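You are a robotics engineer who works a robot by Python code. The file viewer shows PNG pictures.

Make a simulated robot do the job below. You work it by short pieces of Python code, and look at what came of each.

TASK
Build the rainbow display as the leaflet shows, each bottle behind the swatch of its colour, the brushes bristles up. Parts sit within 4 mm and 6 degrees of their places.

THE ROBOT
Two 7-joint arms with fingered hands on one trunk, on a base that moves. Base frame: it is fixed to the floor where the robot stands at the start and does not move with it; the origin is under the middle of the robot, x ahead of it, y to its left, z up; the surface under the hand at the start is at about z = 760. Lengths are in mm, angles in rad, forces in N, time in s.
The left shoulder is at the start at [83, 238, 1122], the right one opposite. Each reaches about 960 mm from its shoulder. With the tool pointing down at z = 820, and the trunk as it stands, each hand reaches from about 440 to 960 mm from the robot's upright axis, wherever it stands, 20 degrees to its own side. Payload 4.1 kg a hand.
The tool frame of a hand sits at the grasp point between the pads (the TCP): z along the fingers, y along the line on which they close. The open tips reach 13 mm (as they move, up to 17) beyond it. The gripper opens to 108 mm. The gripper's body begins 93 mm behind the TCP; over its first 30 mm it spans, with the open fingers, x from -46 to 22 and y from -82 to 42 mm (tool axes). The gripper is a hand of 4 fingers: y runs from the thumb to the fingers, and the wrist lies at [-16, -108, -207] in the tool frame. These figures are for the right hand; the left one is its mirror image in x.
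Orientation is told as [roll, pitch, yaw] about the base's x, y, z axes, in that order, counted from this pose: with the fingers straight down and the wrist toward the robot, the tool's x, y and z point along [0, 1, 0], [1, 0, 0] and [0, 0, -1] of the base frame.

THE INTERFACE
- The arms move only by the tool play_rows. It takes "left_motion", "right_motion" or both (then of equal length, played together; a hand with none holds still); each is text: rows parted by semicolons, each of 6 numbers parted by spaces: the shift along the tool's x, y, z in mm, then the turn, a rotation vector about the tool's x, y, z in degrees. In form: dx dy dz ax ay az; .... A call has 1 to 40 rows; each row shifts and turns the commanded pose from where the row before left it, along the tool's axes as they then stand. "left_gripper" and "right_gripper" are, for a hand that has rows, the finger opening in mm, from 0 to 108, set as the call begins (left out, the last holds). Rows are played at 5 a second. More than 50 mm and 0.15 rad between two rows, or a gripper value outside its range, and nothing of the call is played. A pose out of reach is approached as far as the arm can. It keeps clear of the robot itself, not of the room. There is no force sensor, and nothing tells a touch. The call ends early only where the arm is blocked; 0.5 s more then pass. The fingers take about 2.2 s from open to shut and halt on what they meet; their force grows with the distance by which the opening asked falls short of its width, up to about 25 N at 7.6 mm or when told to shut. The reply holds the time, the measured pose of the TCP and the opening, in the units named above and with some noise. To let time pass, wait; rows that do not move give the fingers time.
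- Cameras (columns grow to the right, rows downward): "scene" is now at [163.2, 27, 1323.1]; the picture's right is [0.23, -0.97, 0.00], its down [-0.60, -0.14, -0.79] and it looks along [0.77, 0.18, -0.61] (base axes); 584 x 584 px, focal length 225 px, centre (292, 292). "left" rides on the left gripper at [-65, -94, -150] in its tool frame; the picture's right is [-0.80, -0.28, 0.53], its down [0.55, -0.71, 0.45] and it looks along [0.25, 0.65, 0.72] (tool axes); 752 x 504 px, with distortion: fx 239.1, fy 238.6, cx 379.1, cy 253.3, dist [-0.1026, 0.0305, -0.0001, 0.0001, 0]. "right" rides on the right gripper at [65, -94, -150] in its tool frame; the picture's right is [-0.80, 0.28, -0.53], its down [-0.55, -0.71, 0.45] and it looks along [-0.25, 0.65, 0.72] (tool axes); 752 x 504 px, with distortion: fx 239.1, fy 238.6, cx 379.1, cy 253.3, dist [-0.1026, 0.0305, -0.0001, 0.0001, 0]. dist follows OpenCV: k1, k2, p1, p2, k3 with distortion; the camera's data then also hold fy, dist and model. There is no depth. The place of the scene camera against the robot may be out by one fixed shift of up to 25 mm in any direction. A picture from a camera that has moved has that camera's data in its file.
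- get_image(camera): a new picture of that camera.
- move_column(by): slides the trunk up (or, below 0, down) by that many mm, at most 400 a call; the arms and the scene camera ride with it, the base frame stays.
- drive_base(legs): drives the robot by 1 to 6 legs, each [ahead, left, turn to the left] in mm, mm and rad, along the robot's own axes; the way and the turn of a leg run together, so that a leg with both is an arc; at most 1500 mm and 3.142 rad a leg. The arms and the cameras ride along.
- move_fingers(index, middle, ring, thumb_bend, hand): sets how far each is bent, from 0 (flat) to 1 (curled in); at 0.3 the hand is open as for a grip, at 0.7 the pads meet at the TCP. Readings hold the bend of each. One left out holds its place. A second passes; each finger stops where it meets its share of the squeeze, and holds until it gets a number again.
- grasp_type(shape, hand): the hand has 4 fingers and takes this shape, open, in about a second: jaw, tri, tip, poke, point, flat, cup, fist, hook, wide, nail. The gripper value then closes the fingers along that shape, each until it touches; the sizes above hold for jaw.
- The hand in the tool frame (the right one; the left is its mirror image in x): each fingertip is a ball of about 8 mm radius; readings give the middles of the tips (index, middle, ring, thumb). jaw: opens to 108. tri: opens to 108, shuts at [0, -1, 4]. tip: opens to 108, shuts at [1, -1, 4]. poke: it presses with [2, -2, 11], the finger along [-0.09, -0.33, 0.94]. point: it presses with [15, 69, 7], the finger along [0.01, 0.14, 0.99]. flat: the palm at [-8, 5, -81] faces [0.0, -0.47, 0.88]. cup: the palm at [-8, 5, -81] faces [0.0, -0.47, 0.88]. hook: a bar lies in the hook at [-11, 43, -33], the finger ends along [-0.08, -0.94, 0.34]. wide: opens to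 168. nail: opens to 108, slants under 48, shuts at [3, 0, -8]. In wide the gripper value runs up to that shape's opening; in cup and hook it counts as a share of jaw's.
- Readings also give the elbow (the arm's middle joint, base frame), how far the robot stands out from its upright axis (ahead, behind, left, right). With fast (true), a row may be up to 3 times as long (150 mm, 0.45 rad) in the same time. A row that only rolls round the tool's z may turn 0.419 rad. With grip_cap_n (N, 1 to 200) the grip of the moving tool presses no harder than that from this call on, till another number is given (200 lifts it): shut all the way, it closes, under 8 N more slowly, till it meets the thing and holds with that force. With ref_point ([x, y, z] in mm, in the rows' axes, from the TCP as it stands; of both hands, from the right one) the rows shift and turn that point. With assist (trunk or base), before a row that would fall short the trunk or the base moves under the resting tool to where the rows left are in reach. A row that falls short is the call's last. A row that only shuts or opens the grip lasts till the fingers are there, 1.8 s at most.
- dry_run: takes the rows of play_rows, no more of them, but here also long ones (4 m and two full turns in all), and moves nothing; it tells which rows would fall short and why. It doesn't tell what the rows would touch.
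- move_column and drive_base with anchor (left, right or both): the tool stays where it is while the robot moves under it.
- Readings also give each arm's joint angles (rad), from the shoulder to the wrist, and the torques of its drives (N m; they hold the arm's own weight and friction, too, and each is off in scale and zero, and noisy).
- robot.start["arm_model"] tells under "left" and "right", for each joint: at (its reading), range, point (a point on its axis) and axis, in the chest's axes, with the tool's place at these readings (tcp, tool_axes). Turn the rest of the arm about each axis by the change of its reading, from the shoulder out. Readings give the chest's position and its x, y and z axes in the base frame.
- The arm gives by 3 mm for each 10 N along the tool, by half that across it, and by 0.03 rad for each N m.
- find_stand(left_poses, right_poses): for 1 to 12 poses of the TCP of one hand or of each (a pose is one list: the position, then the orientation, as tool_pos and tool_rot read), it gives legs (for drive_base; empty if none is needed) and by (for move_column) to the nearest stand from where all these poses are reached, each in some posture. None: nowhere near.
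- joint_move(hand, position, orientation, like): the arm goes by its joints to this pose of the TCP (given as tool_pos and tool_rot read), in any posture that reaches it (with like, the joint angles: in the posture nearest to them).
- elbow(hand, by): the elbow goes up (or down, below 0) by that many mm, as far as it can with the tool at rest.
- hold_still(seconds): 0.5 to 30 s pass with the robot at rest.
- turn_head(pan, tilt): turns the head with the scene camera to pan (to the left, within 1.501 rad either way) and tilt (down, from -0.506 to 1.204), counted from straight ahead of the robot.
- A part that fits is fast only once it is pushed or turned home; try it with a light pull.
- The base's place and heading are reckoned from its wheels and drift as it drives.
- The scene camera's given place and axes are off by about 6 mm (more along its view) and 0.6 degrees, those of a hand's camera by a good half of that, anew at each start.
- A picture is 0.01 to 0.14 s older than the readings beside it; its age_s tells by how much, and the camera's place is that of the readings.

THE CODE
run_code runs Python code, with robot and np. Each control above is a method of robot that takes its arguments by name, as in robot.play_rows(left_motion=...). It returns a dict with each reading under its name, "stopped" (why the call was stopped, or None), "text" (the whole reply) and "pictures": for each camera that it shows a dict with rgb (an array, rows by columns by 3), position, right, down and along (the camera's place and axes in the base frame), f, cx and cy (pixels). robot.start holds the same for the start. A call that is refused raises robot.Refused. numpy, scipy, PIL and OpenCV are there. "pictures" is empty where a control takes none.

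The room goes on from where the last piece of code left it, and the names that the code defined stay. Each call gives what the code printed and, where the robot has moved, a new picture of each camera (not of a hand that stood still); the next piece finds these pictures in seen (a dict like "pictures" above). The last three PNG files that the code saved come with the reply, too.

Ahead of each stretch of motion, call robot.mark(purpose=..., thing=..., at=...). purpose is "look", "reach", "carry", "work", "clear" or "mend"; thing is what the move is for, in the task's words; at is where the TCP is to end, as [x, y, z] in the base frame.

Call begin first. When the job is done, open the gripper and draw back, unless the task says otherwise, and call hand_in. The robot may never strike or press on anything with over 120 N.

Request:
begin()

```text
The code runs in /workdir/runs/start0.
t: 0.0
left_tool_pos: [525.3, 386.1, 1090.6]
left_tool_rot: [0.001, 0.002, 0.0]
left_width: 107.5
left_shape: jaw
left_bend: [0.3, 0.3, 0.3, 0.3]
left_fingertips: [[-9.4, 61.0, 3.7], [9.9, 61.3, 3.5], [28.1, 61.6, 0.1], [7.2, -60.7, 1.5]]
left_joint angles: [0.632, 1.372, 0.002, 2.318, 1.353, -1.721, 0.901]
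left_joint torques: [13.03, 14.27, 8.58, -1.0, -1.27, 0.56, 0.02]
left_elbow: [218.6, 600.5, 1100.5]
right_tool_pos: [562.1, -38.7, 1068.2]
right_tool_rot: [-0.002, 0.002, -0.001]
right_width: 107.6
right_shape: jaw
right_bend: [0.3, 0.3, 0.3, 0.3]
right_fingertips: [[9.4, 60.5, 3.9], [-10.5, 61.9, 4.7], [-27.7, 62.1, -0.5], [-7.0, -60.6, 2.5]]
right_joint angles: [1.656, 0.84, -1.038, 1.885, -1.902, 1.676, -1.796]
right_joint torques: [24.1, 6.04, 11.08, -0.31, -0.2, -0.36, 0.15]
right_elbow: [435.0, -387.1, 1233.6]
trunk travel left (down, up): [-625.0, 315.0]
robot x, y, heading: [1.8, -3.0, 0.001]
stands out: [643.0, 289.0, 679.0, 451.0]
chest position: [4.0, 0.9, 1118.9]
chest axes: [[1.0, 0.0, -0.0038], [0.0, 1.0, -0.0013], [0.0038, 0.0013, 1.0]]
head pan, tilt: [0.23, 0.654]
at 0 s; pictures: scene, right, left
```

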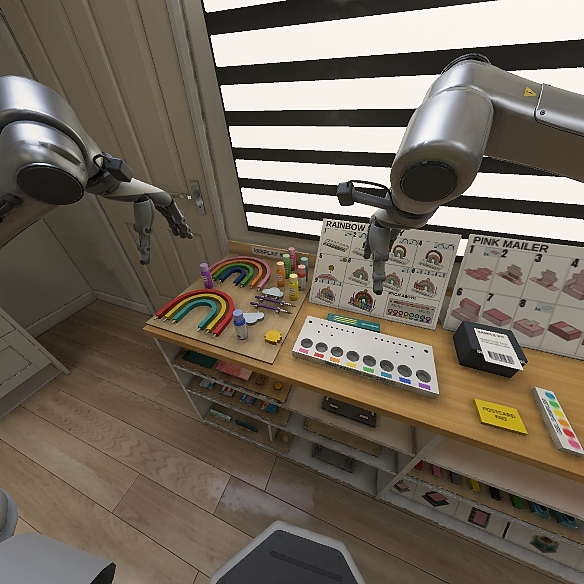

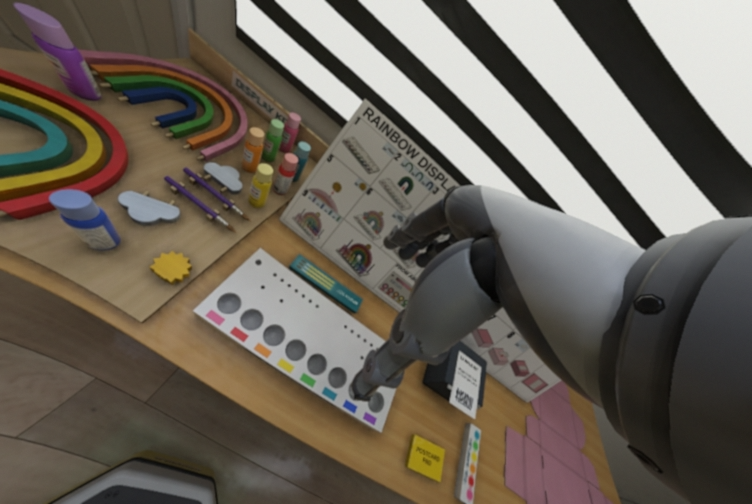

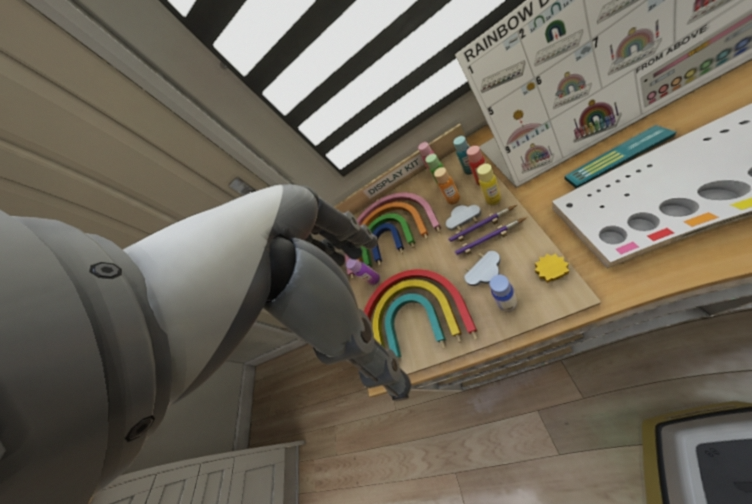

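```python
import cv2, json
from PIL import Image
S=robot.start
print(S.keys())
for k,v in S['pictures'].items():
    print(k,{a:(b if a!='rgb' else b.shape) for a,b in v.items()})
print(json.dumps(S['arm_model'],default=str))
def crop(p,box,s,name):
    im=p['rgb'] if isinstance(p,dict) else p
    x0,y0,x1,y1=box
    c=cv2.resize(im[y0:y1,x0:x1],None,fx=s,fy=s,interpolation=cv2.INTER_CUBIC)
    Image.fromarray(c).save(name)
crop(S['pictures']['scene'],(130,200,470,420),4,'a.png')
crop(S['pictures']['left'],(440,0,752,200),4,'b.png')
crop(S['pictures']['right'],(0,0,460,440),3,'c.png')
```

```text
dict_keys(['stopped', 'text', 't', 'left_tool_pos', 'left_tool_rot', 'left_width', 'left_shape', 'left_bend', 'left_fingertips', 'left_joint angles', 'left_joint torques', 'left_elbow', 'right_tool_pos', 'right_tool_rot', 'right_width', 'right_shape', 'right_bend', 'right_fingertips', 'right_joint angles', 'right_joint torques', 'right_elbow', 'trunk travel left (down, up)', 'robot x, y, heading', 'stands out', 'chest position', 'chest axes', 'head pan, tilt', 'pictures', 'arm_model'])
scene {'position': array([ 163.2,   27. , 1323.1]), 'right': array([ 2.277e-01, -9.737e-01,  4.000e-04]), 'down': array([-0.5953, -0.1395, -0.7913]), 'along': array([ 0.7706,  0.1799, -0.6114]), 'f': 225.3, 'cx': 292.0, 'cy': 292.0, 'age_s': 0.048, 'rgb': (584, 584, 3)}
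right {'position': array([ 467.4,   27.1, 1218.7]), 'right': array([ 0.284 , -0.7975,  0.5323]), 'down': array([-0.7057, -0.5496, -0.4471]), 'along': array([ 0.6491, -0.2487, -0.7189]), 'f': 239.1, 'cx': 379.1, 'cy': 253.3, 'fy': 238.6, 'dist': array([-1.026e-01,  3.050e-02, -1.000e-04,  1.000e-04,  0.000e+00]), 'model': 'radial', 'age_s': 0.021, 'rgb': (504, 752, 3)}
left {'position': array([ 432.6,  321. , 1241.1]), 'right': array([-0.2828, -0.7983, -0.5317]), 'down': array([-0.7069,  0.5482, -0.447 ]), 'along': array([ 0.6482,  0.2494, -0.7194]), 'f': 239.1, 'cx': 379.1, 'cy': 253.3, 'fy': 238.6, 'dist': array([-1.026e-01,  3.050e-02, -1.000e-04,  1.000e-04,  0.000e+00]), 'model': 'radial', 'age_s': 0.035, 'rgb': (504, 752, 3)}
{"left": {"at": [0.63251, 1.372, 0.00105, 2.3171, 1.35263, -1.72002, 0.90042], "range": [[-1.15192, 2.96706], [-0.40143, 2.56563], [-2.56563, 2.56563], [0.03491, 2.51327], [-2.86234, 2.86234], [-2.00713, 2.00713], [-3.00197, 3.00197]], "point": [[65.8, 164.2, 0.8], [78.6, 236.5, 4.9], [111.2, 346.0, -7.3], [212.4, 595.9, -18.0], [278.2, 532.3, 43.4], [408.1, 398.6, 184.4], [441.5, 398.7, 140.7]], "axis": [[0.0011, -0.955, -0.2968], [0.8044, -0.1754, 0.5675], [-0.2832, -0.9531, 0.1068], [0.523, -0.2468, -0.8158], [-0.3979, 0.7757, -0.4898], [-0.6227, -0.6204, -0.4768], [-0.607, -0.0014, 0.7947]], "slides": [false, false, false, false, false, false, false], "tcp": [517.7, 382.8, -21.9], "tool_axes": [[0.0, 1.0, 0.0018], [1.0, -0.0001, 0.0065], [0.0065, 0.0018, -1.0]]}, "right": {"at": [1.65579, 0.8395, -1.03899, 1.88565, -1.90223, 1.67482, -1.79559], "range": [[-1.15192, 2.96706], [-0.40143, 2.56563], [-2.56563, 2.56563], [0.03491, 2.51327], [-2.86234, 2.86234], [-2.00713, 2.00713], [-3.00197, 3.00197]], "point": [[65.8, -167.1, 0.3], [87.4, -233.8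, 22.9], [185.5, -287.7, 48.6], [426.9, -386.2, 118.1], [468.3, -289.4, 150.9], [443.2, -57.3, 161.4], [476.6, -57.2, 117.7]], "axis": [[-0.0011, -0.9557, 0.2943], [0.0884, -0.2932, -0.952], [0.8541, -0.4695, 0.2239], [-0.3361, -0.1696, 0.9264], [0.1129, 0.9693, 0.2184], [-0.7748, 0.2235, -0.5914], [0.607, 0.0012, -0.7947]], "slides": [false, false, false, false, false, false, false], "tcp": [552.7, -40.8, -44.9], "tool_axes": [[-0.0002, 1.0, 0.0013], [1.0, 0.0002, 0.0065], [0.0065, 0.0013, -1.0]]}}
at 0 s; pictures: a.png, b.png, c.png
```

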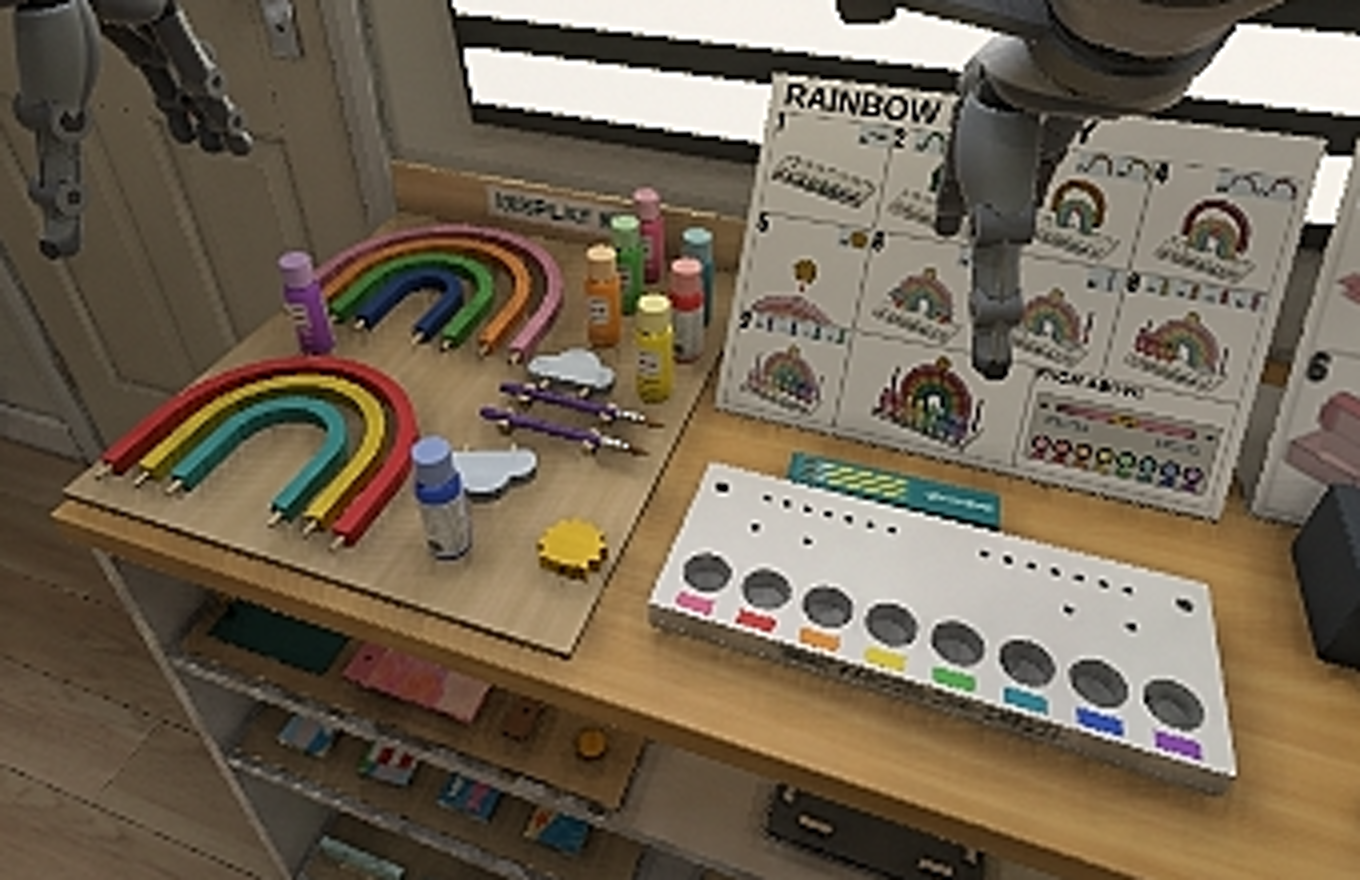

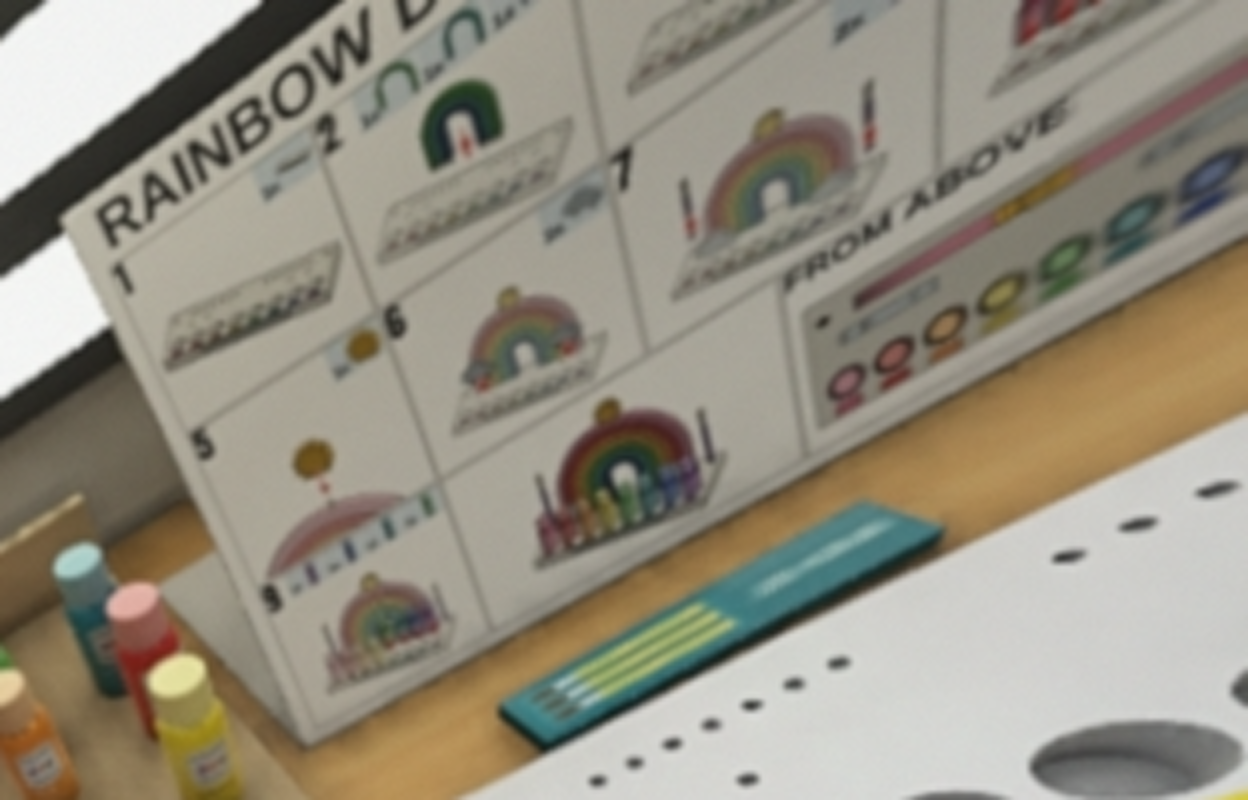

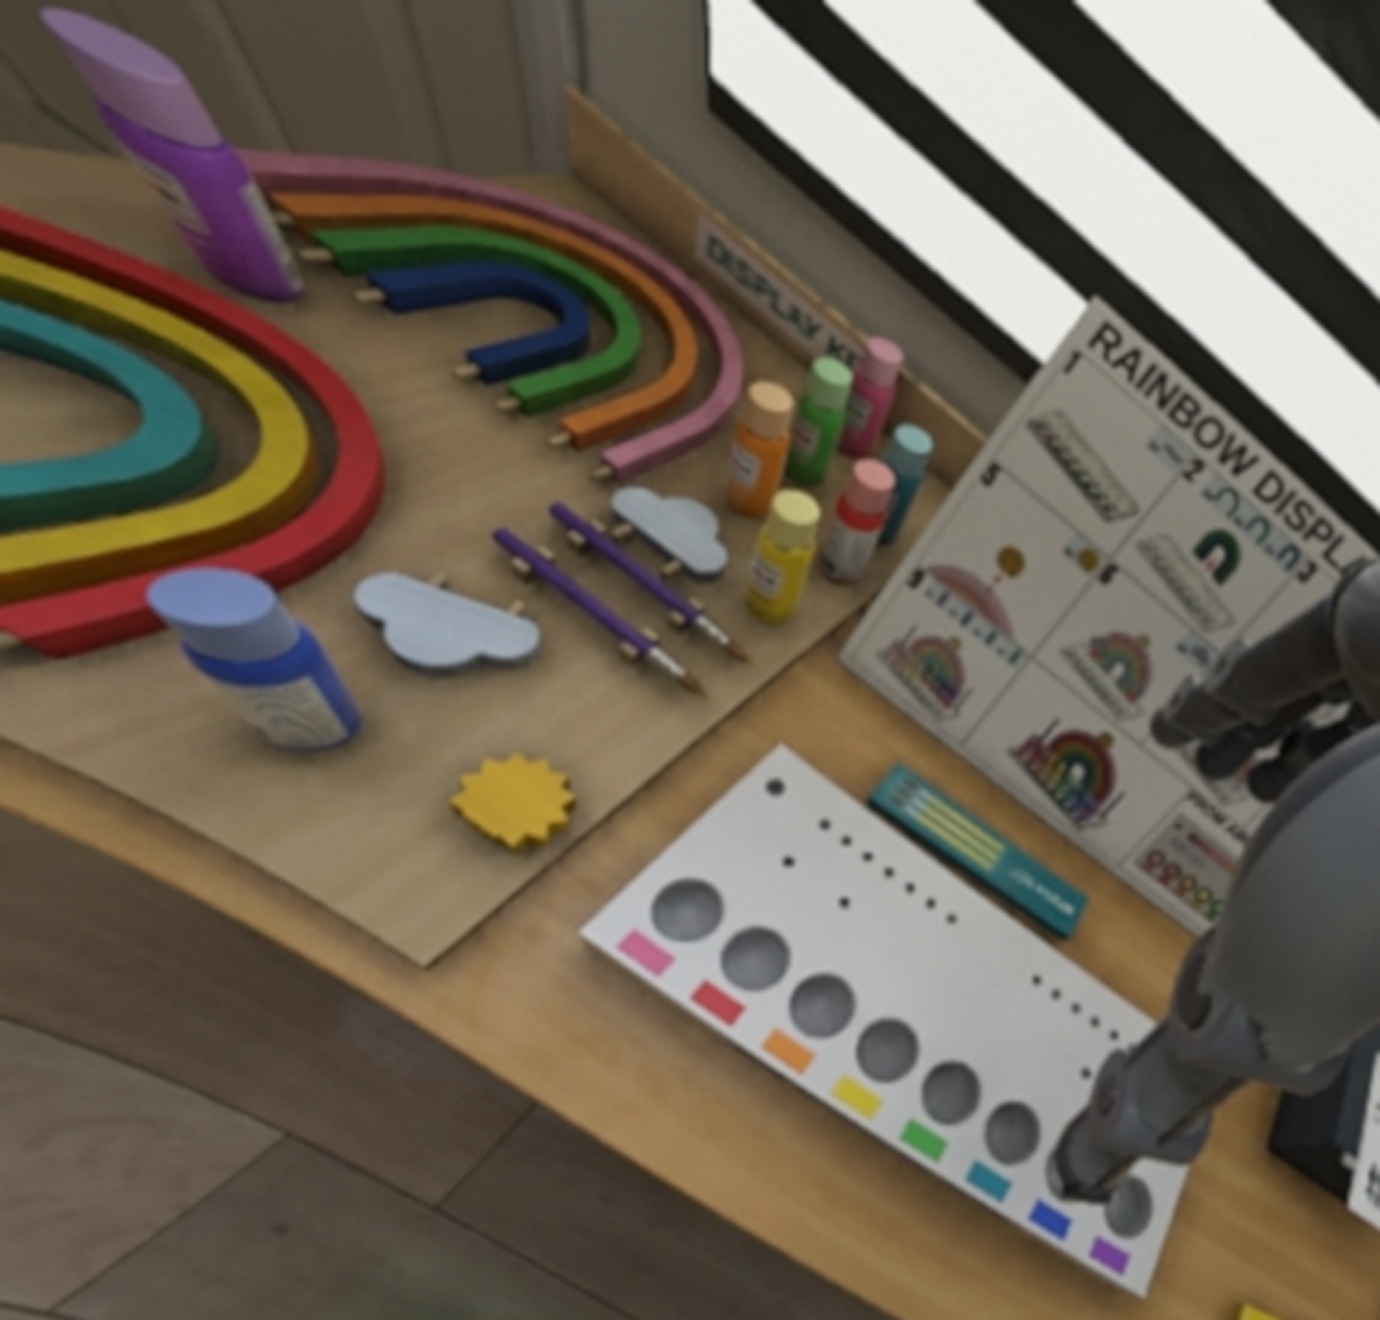

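```python
from scipy.spatial.transform import Rotation as Rot
from scipy.optimize import least_squares
np.set_printoptions(precision=2,suppress=True,linewidth=160)
R0=np.array([[0,1,0],[1,0,0],[0,0,-1.]]).T
def rpy2R(r): return Rot.from_euler('xyz',r).as_matrix()@R0
def R2rpy(R): return Rot.from_matrix(R@R0.T).as_euler('xyz')
r=robot.get_image(camera='left'); print(r.keys()); print(r['text'])
def snap(cam,n=6):
    ims=[];P=[];rs=[]
    for i in range(n):
        r=robot.get_image(camera=cam); p=r['pictures'][cam]; ims.append(p['rgb'].astype(np.float32)); P.append(p); rs.append(r)
    q=dict(P[-1]); q['rgb']=np.clip(np.mean(ims,0)+.5,0,255).astype(np.uint8)
    for k in ('position','right','down','along'): q[k]=np.mean([p[k] for p in P],0)
    q['cam']=cam; q['all']=P
    return q
V0={c:snap(c) for c in ('scene','left','right')}
for c in V0: print(c,np.array([p['position'] for p in V0[c]['all']]),np.array([p['along'] for p in V0[c]['all']])*1000)
```

```text
dict_keys(['stopped', 'text', 'taken', 'pictures'])
taken
scene [[ 163.2   27.  1323.1]
 [ 163.2   27.  1323.1]
 [ 163.2   27.  1323.1]
 [ 163.2   27.  1323.1]
 [ 163.2   27.  1323.1]
 [ 163.2   27.  1323.1]] [[ 770.6  179.9 -611.4]
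 [ 770.6  179.9 -611.4]
 [ 770.6  179.9 -611.4]
 [ 770.6  179.9 -611.4]
 [ 770.6  179.9 -611.4]
 [ 770.6  179.9 -611.4]]
left [[ 432.6  321.  1241.1]
 [ 432.6  321.  1241.1]
 [ 432.6  321.  1241.1]
 [ 432.6  321.  1241.1]
 [ 432.6  321.  1241.1]
 [ 432.6  321.  1241.1]] [[ 648.2  249.4 -719.4]
 [ 648.2  249.4 -719.4]
 [ 648.2  249.4 -719.4]
 [ 648.2  249.4 -719.4]
 [ 648.2  249.4 -719.4]
 [ 648.2  249.4 -719.4]]
right [[ 467.4   27.1 1218.7]
 [ 467.4   27.1 1218.7]
 [ 467.4   27.1 1218.7]
 [ 467.4   27.1 1218.7]
 [ 467.4   27.1 1218.7]
 [ 467.4   27.1 1218.7]] [[ 649.1 -248.7 -718.9]
 [ 649.1 -248.7 -718.9]
 [ 649.1 -248.7 -718.9]
 [ 649.1 -248.7 -718.9]
 [ 649.1 -248.7 -718.9]
 [ 649.1 -248.7 -718.9]]
at 0 s; pictures: none, as the robot has not moved
```

```python
def camR(p):
    M=np.array([p['right'],p['down'],p['along']],float).T
    U,_,Vt=np.linalg.svd(M); return U@Vt
def proj(p,X):
    X=np.asarray(X,float); c=(X-p['position'])@camR(p)
    x=c[...,0]/c[...,2]; y=c[...,1]/c[...,2]
    if 'dist' in p:
        k1,k2,p1,p2,k3=p['dist']; r2=x*x+y*y; d=1+k1*r2+k2*r2**2+k3*r2**3
        x,y=x*d+2*p1*x*y+p2*(r2+2*x*x), y*d+p1*(r2+2*y*y)+2*p2*x*y
    return np.stack([p['f']*x+p['cx'],p.get('fy',p['f'])*y+p['cy']],-1)
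def ray(p,uv):
    uv=np.asarray(uv,float)
    xd=(uv[...,0]-p['cx'])/p['f']; yd=(uv[...,1]-p['cy'])/p.get('fy',p['f'])
    x,y=xd.copy(),yd.copy()
    if 'dist' in p:
        k1,k2,p1,p2,k3=p['dist']
        for i in range(60):
            r2=x*x+y*y; d=1+k1*r2+k2*r2**2+k3*r2**3
            x=x+0.7*((xd-2*p1*x*y-p2*(r2+2*x*x))/d-x); y=y+0.7*((yd-p1*(r2+2*y*y)-2*p2*x*y)/d-y)
    d=np.stack([x,y,np.ones_like(x)],-1)@camR(p).T
    return d/np.linalg.norm(d,axis=-1,keepdims=True)
def onz(p,uv,z):
    d=ray(p,uv); t=(z-p['position'][2])/d[...,2]; return p['position']+d*t[...,None]
def tri(obs):
    A=np.zeros((3,3));b=np.zeros(3)
    for p,uv in obs:
        d=ray(p,uv);M=np.eye(3)-np.outer(d,d);A+=M;b+=M@p['position']
    X=np.linalg.solve(A,b); return X,[np.round(proj(p,X)-np.array(uv),1) for p,uv in obs]
def planeview(p,O,U,Vv,w,h,s):
    a,b=np.meshgrid(np.arange(int(w*s))/s,np.arange(int(h*s))/s)
    X=np.asarray(O,float)+a[...,None]*np.asarray(U,float)+b[...,None]*np.asarray(Vv,float)
    uv=proj(p,X).astype(np.float32)
    uv[((X-p['position'])@camR(p))[...,2]<1]=-100
    return cv2.remap(p['rgb'],uv[...,0],uv[...,1],cv2.INTER_CUBIC)
def ortho(p,x0,x1,y0,y1,z,s=2,grid=50):
    im=planeview(p,[x1,y1,z],[0,-1,0],[-1,0,0],y1-y0,x1-x0,s).copy()
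    if grid:
        ov=im.copy()
        for x in range(int(np.ceil(x0/grid))*grid,int(x1)+1,grid):
            r=int((x1-x)*s); cv2.line(ov,(0,r),(im.shape[1],r),(0,255,255),1); cv2.putText(im,str(x),(2,r-2),0,0.45,(255,255,255),1);cv2.putText(ov,str(x),(2,r-2),0,0.45,(255,255,255),1)
        for y in range(int(np.ceil(y0/grid))*grid,int(y1)+1,grid):
            c=int((y1-y)*s); cv2.line(ov,(c,0),(c,im.shape[0]),(0,255,255),1); cv2.putText(im,str(y),(c+2,12),0,0.45,(255,255,255),1);cv2.putText(ov,str(y),(c+2,12),0,0.45,(255,255,255),1)
        im=cv2.addWeighted(im,0.7,ov,0.3,0)
    return im
def save(im,n): Image.fromarray(im).save(n)
for c in V0: save(ortho(V0[c],350,900,-250,620,772,1.6),c+'_o.png')
```

```text
at 0 s; pictures: scene_o.png, left_o.png, right_o.png
```

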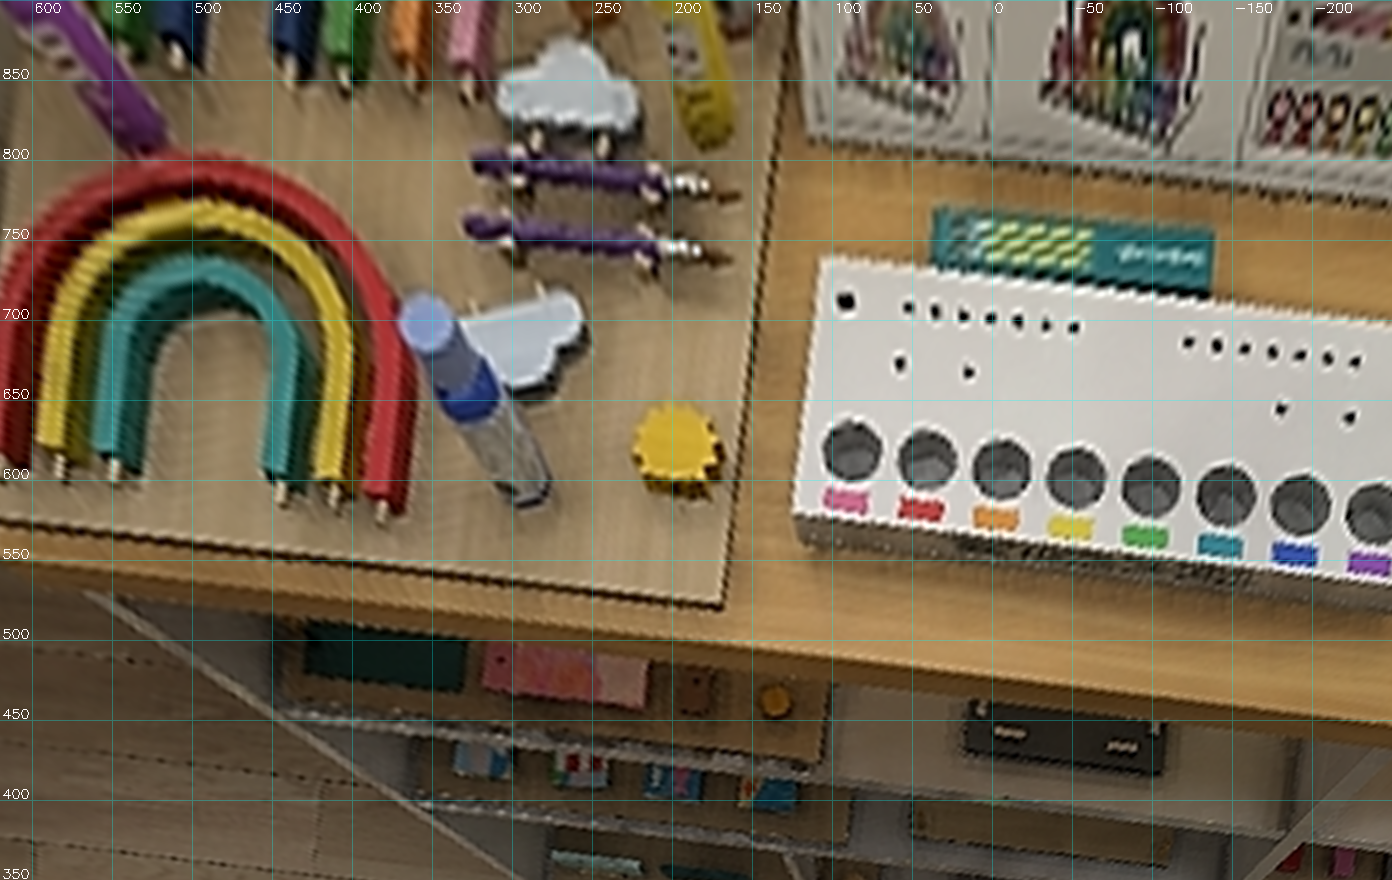

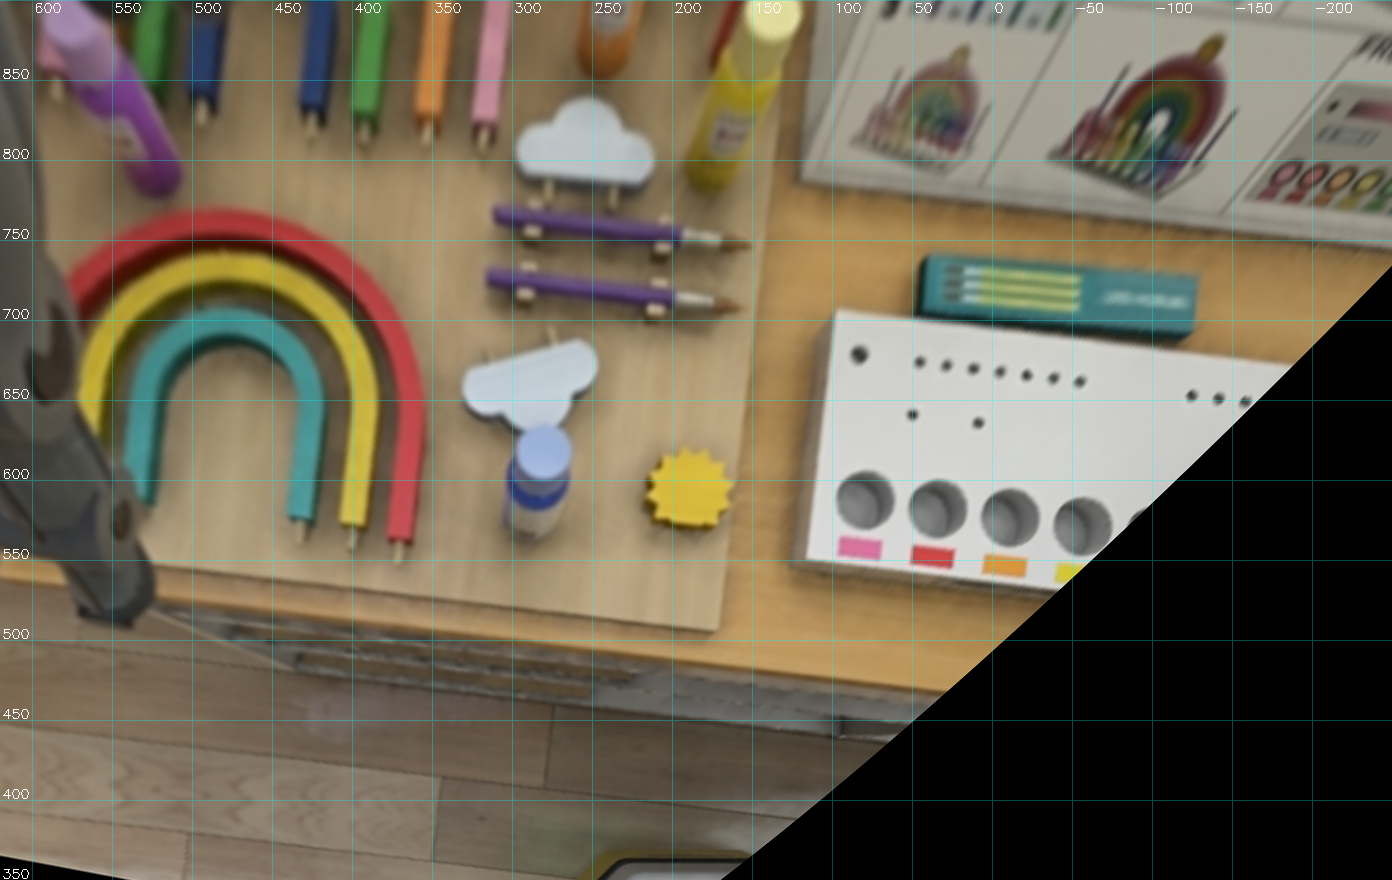

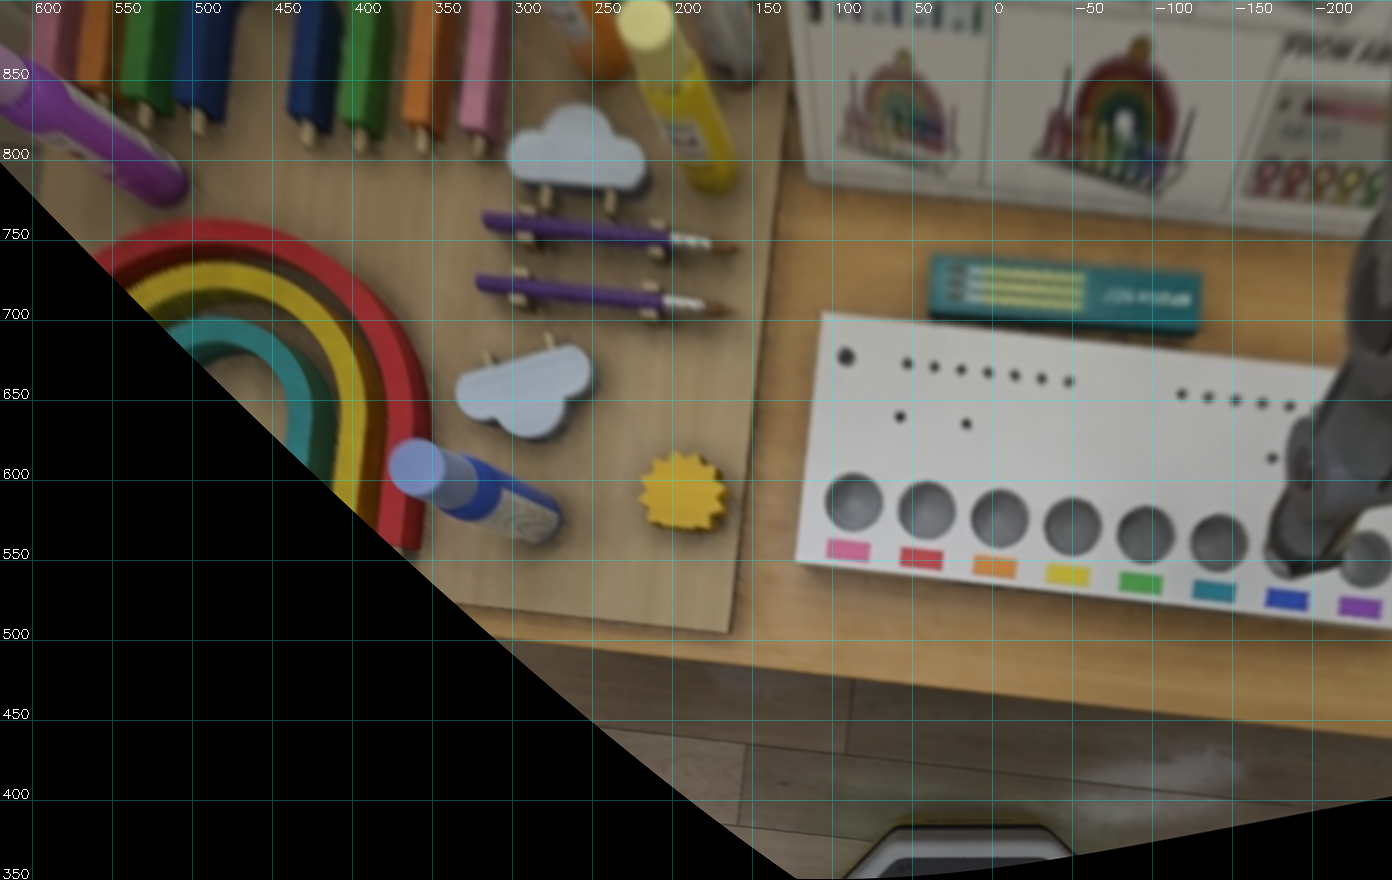

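```python
def o2w(px,py,x1=900,y1=620,s=1.6,z=772): return np.array([x1-py/s,y1-px/s,z])
def tri2(a,b,**k): 
    return tri([(V0['left'],proj(V0['left'],o2w(*a,**k))),(V0['right'],proj(V0['right'],o2w(*b,**k)))])
for n,a,b in [('brushhole',(859,355),(846,357)),('h1',(920,362),(908,364)),('h7',(1080,381),(1069,381)),('h8',(1192,395),(1182,394)),('matcorner',(717,630),(729,633)),('leafletBL',(801,183),(808,184)),('sun',(689,489),(682,492)),('bluecap',(544,451),(416,467)),('yellowcap',(774,12),(646,23))]:
    print(n,tri2(a,b))
TL=tri([(V0['left'],(440+60/4,216/4)),(V0['right'],(1094/3,295/3))]);print(TL)
BL=tri2((801,183),(808,184))[0]
u=np.array([-0.11,-0.994,0]); v=BL-TL[0]; v=v-u*(u@v); h=np.linalg.norm(v); v/=h
ims=[planeview(V0[c],TL[0]-10*v-10*u,u,v,420,h+20,3) for c in ('left','right')]
save(ims[0],'a.png');save(ims[1],'b.png')
save(np.vstack([ortho(V0[c],740,1080,100,660,778,2.2) for c in ('left','right')]),'c.png')
```

```text
brushhole (array([671.3 ,  89.49, 784.48]), [array([0.1, 0.1]), array([ 0.1, -0.1])])
h1 (array([667.48,  51.87, 783.59]), [array([0.1, 0.1]), array([ 0.1, -0.1])])
h7 (array([656.82, -46.28, 782.95]), [array([-0.1, -0.1]), array([-0.1,  0.1])])
h8 (array([ 648.88, -115.37,  782.27]), [array([-0.4, -0.2]), array([-0.1,  0.3])])
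matcorner (array([506.68, 168.11, 760.51]), [array([0.8, 0.7]), array([ 0.7, -0.9])])
leafletBL (array([790.43, 116.44, 765.  ]), [array([0.1, 0.1]), array([ 0.1, -0.1])])
sun (array([591.27, 191.31, 778.92]), [array([0.3, 0.3]), array([ 0.3, -0.4])])
bluecap (array([578.79, 288.38, 868.61]), [array([0.5, 0.6]), array([ 0.8, -0.7])])
yellowcap (array([795.14, 175.06, 870.  ]), [array([0.3, 0.4]), array([ 0.3, -0.4])])
(array([ 939.94,  101.1 , 1027.15]), [array([0., 0.]), array([ 0., -0.])])
at 0 s; pictures: a.png, b.png, c.png
```

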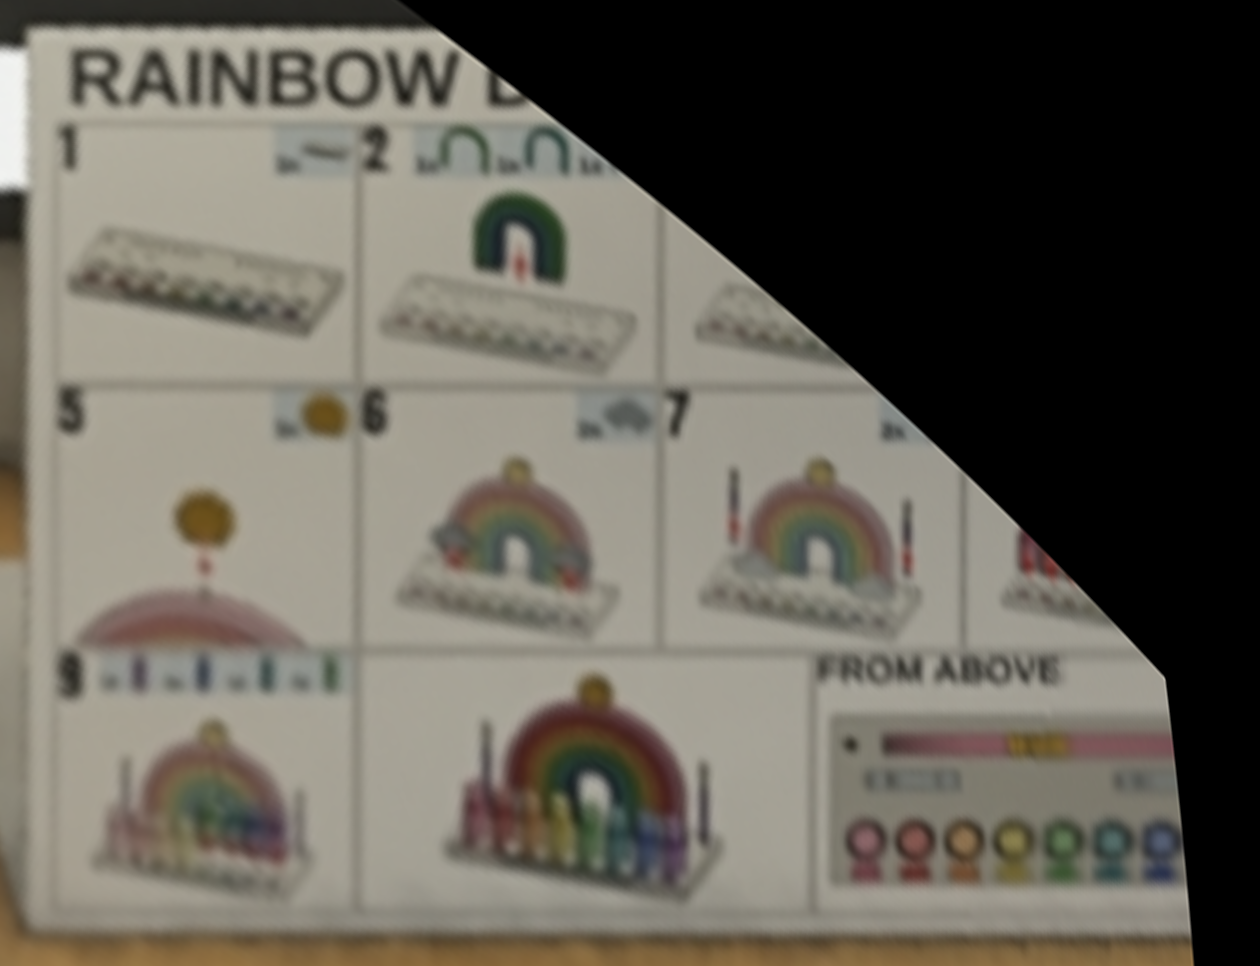

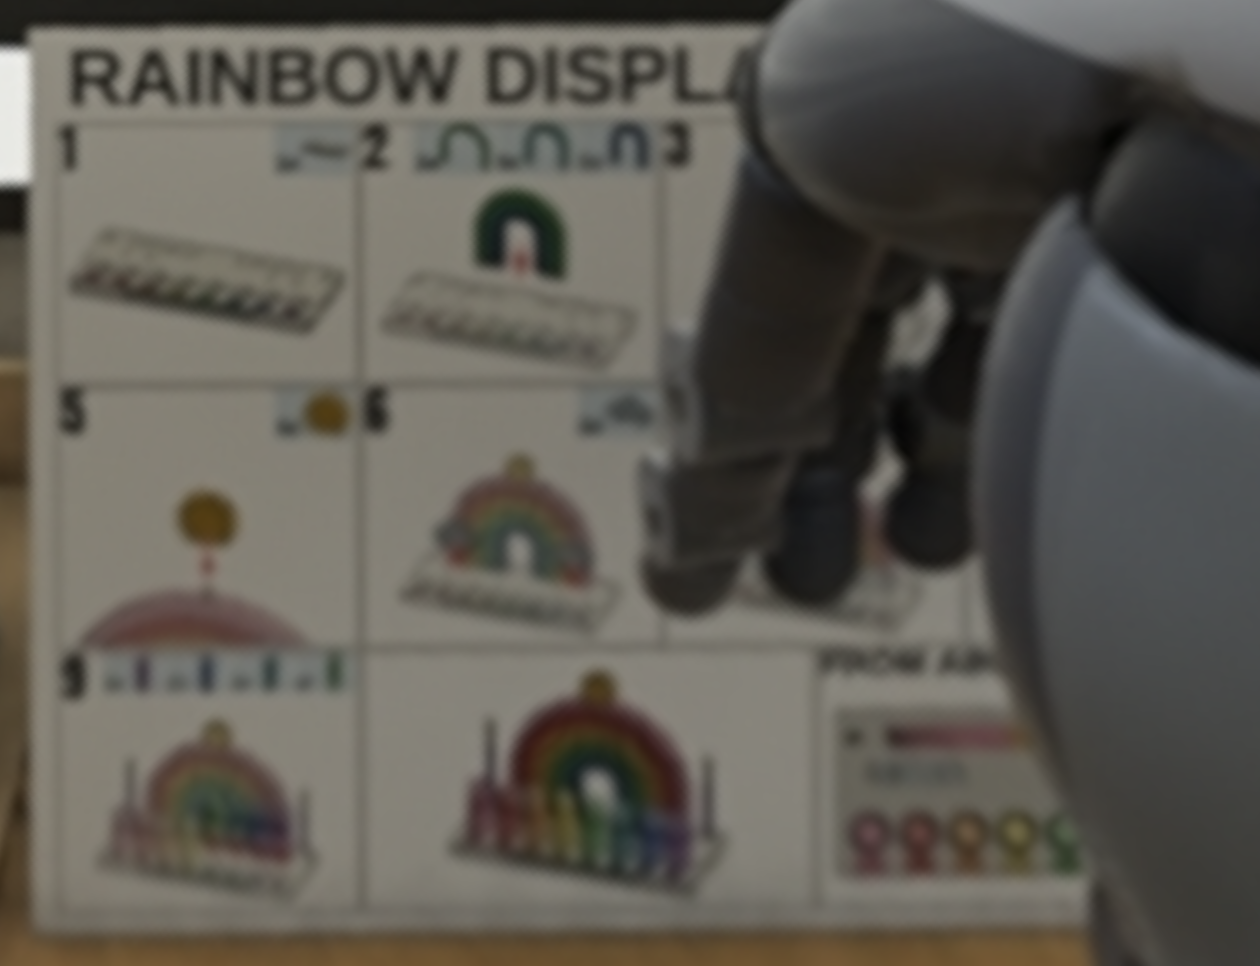

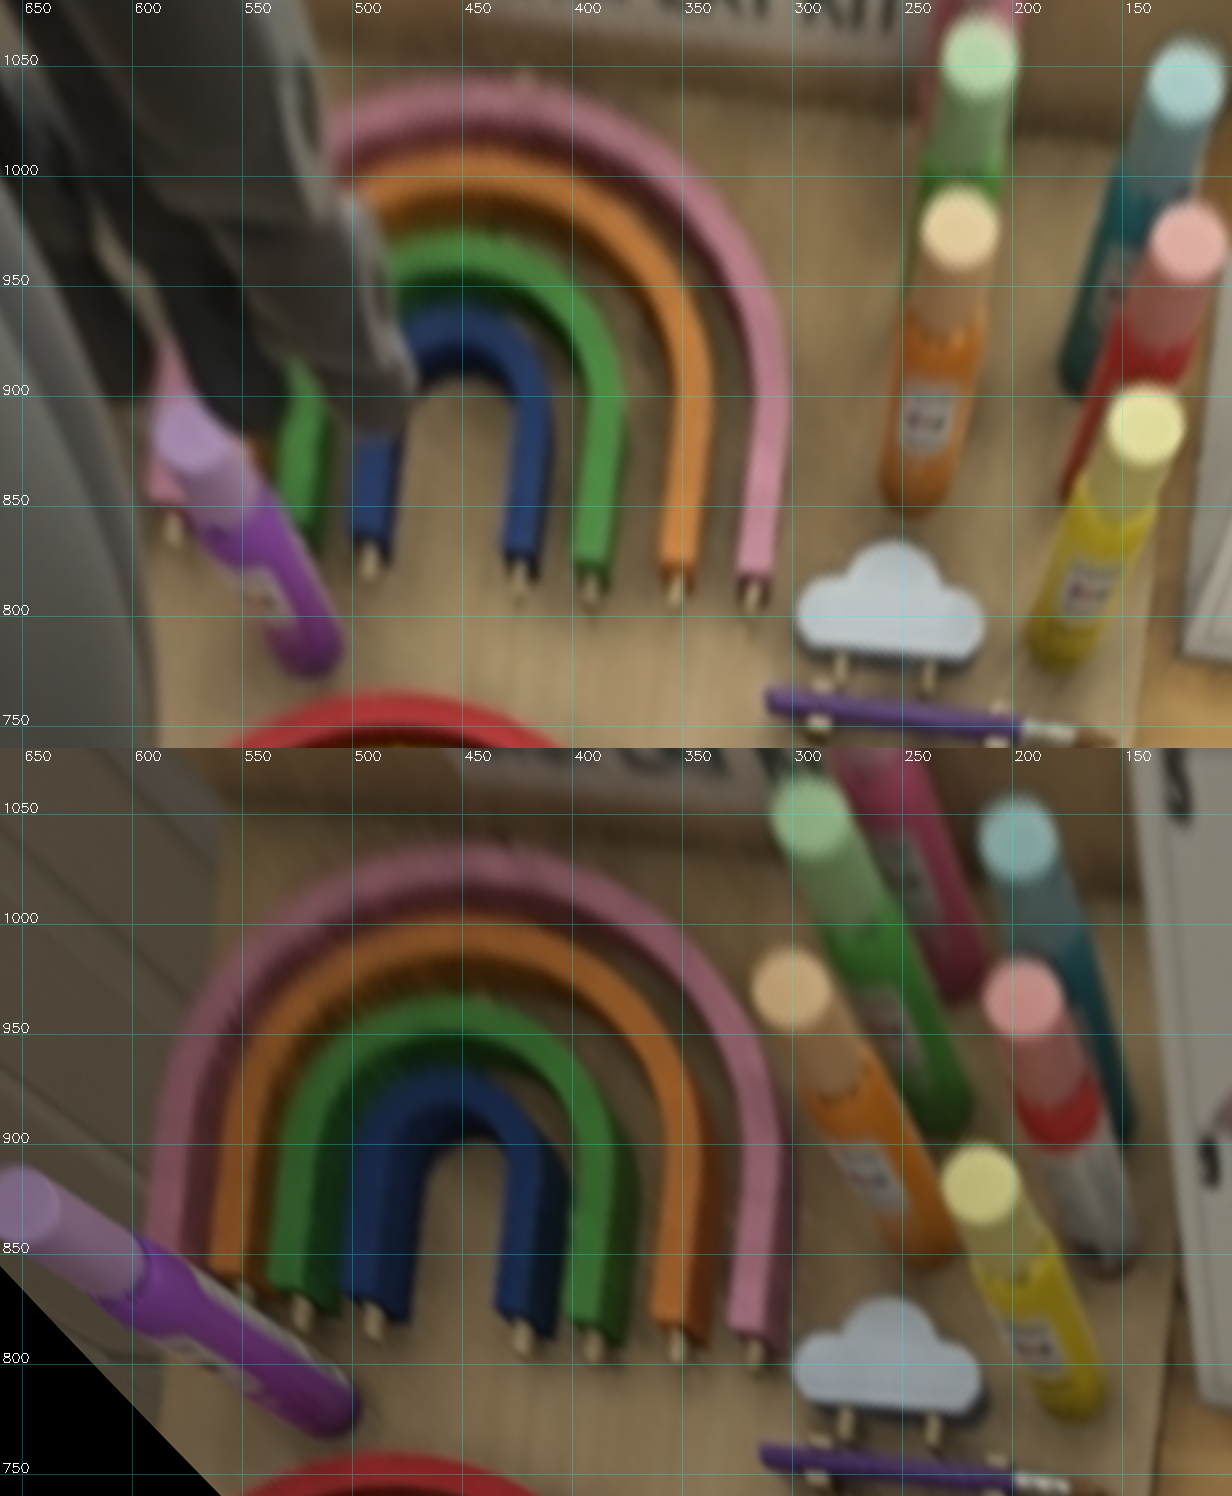

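```python
AM=S['arm_model']
def fk(h,q,chest=(np.zeros(3),np.eye(3)),full=False):
    m=AM[h]; R=np.eye(3); t=np.zeros(3); pts=[];axs=[]
    for i in range(7):
        a=np.array(m['axis'][i]);a=a/np.linalg.norm(a); p=np.array(m['point'][i])
        pts.append(R@p+t); axs.append(R@a)
        th=q[i]-m['at'][i]; K=np.array([[0,-a[2],a[1]],[a[2],0,-a[0]],[-a[1],a[0],0]])
        Ri=np.eye(3)+np.sin(th)*K+(1-np.cos(th))*K@K
        t=t+R@(p-Ri@p); R=R@Ri
    P=R@np.array(m['tcp'])+t; RR=R@np.array(m['tool_axes']).T
    c,C=chest
    if full: return C@P+c,C@RR,np.array(pts)@C.T+c,np.array(axs)@C.T
    return C@P+c,C@RR
ch0=(np.array(S['chest position']),np.array(S['chest axes']).T)
for h in ('left','right'):
    o=fk(h,S[h+'_joint angles'],ch0,True); print(o[0],S[h+'_tool_pos']); print(o[2])
crop(V0['scene'],(0,60,220,290),5,'a.png')
crop(V0['scene'],(320,40,584,310),4,'b.png')
sh=dict(V0['scene']); 
hs=[(o2w(846,301),[671.3,89.5,783.5]),(o2w(908,307),[667.5,51.9,783.5]),(o2w(1074,327),[656.8,-46.3,783]),(o2w(1188,342),[648.9,-115.4,783]),(o2w(722,607),[506.7,168.1,761.5]),(o2w(806,137),[790.4,116.4,764])]
uvs=np.array([proj(V0['scene'],a) for a,b in hs]+[[130+775/4,200+75/4]]); Xs=np.array([b for a,b in hs]+[TL[0]])
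def f(x):
    q=dict(V0['scene']); q['position']=q['position']+x; return (proj(q,Xs)-uvs).ravel()
r=least_squares(f,np.zeros(3)); print(r.x,r.fun); sh['position']=sh['position']+r.x
save(planeview(sh,TL[0]-10*v-10*u,u,v,460,h0:=320,3),'c.png')
```

```text
[ 521.27  383.66 1094.52] [525.3, 386.1, 1090.6]
[[  69.8   165.1  1119.24]
 [  82.61  237.41 1123.19]
 [ 115.14  346.9  1110.71]
 [ 216.24  596.81 1099.27]
 [ 282.2   533.24 1160.53]
 [ 412.5   399.63 1301.25]
 [ 445.73  399.7  1257.42]]
[ 556.71  -40.3  1072.51] [562.1, -38.7, 1068.2]
[[  69.8  -166.2  1119.17]
 [  91.49 -232.87 1141.78]
 [ 189.65 -286.78 1167.21]
 [ 431.24 -385.29 1236.02]
 [ 472.82 -288.52 1268.68]
 [ 447.93  -56.4  1279.22]
 [ 481.17  -56.4  1235.4 ]]
[-12.29   1.21 -16.  ] [-0.12  0.18  0.12  0.28  0.03  0.11  0.48 -0.06  0.35 -0.55 -0.17  0.37 -0.88 -0.21]
at 0 s; pictures: a.png, b.png, c.png
```

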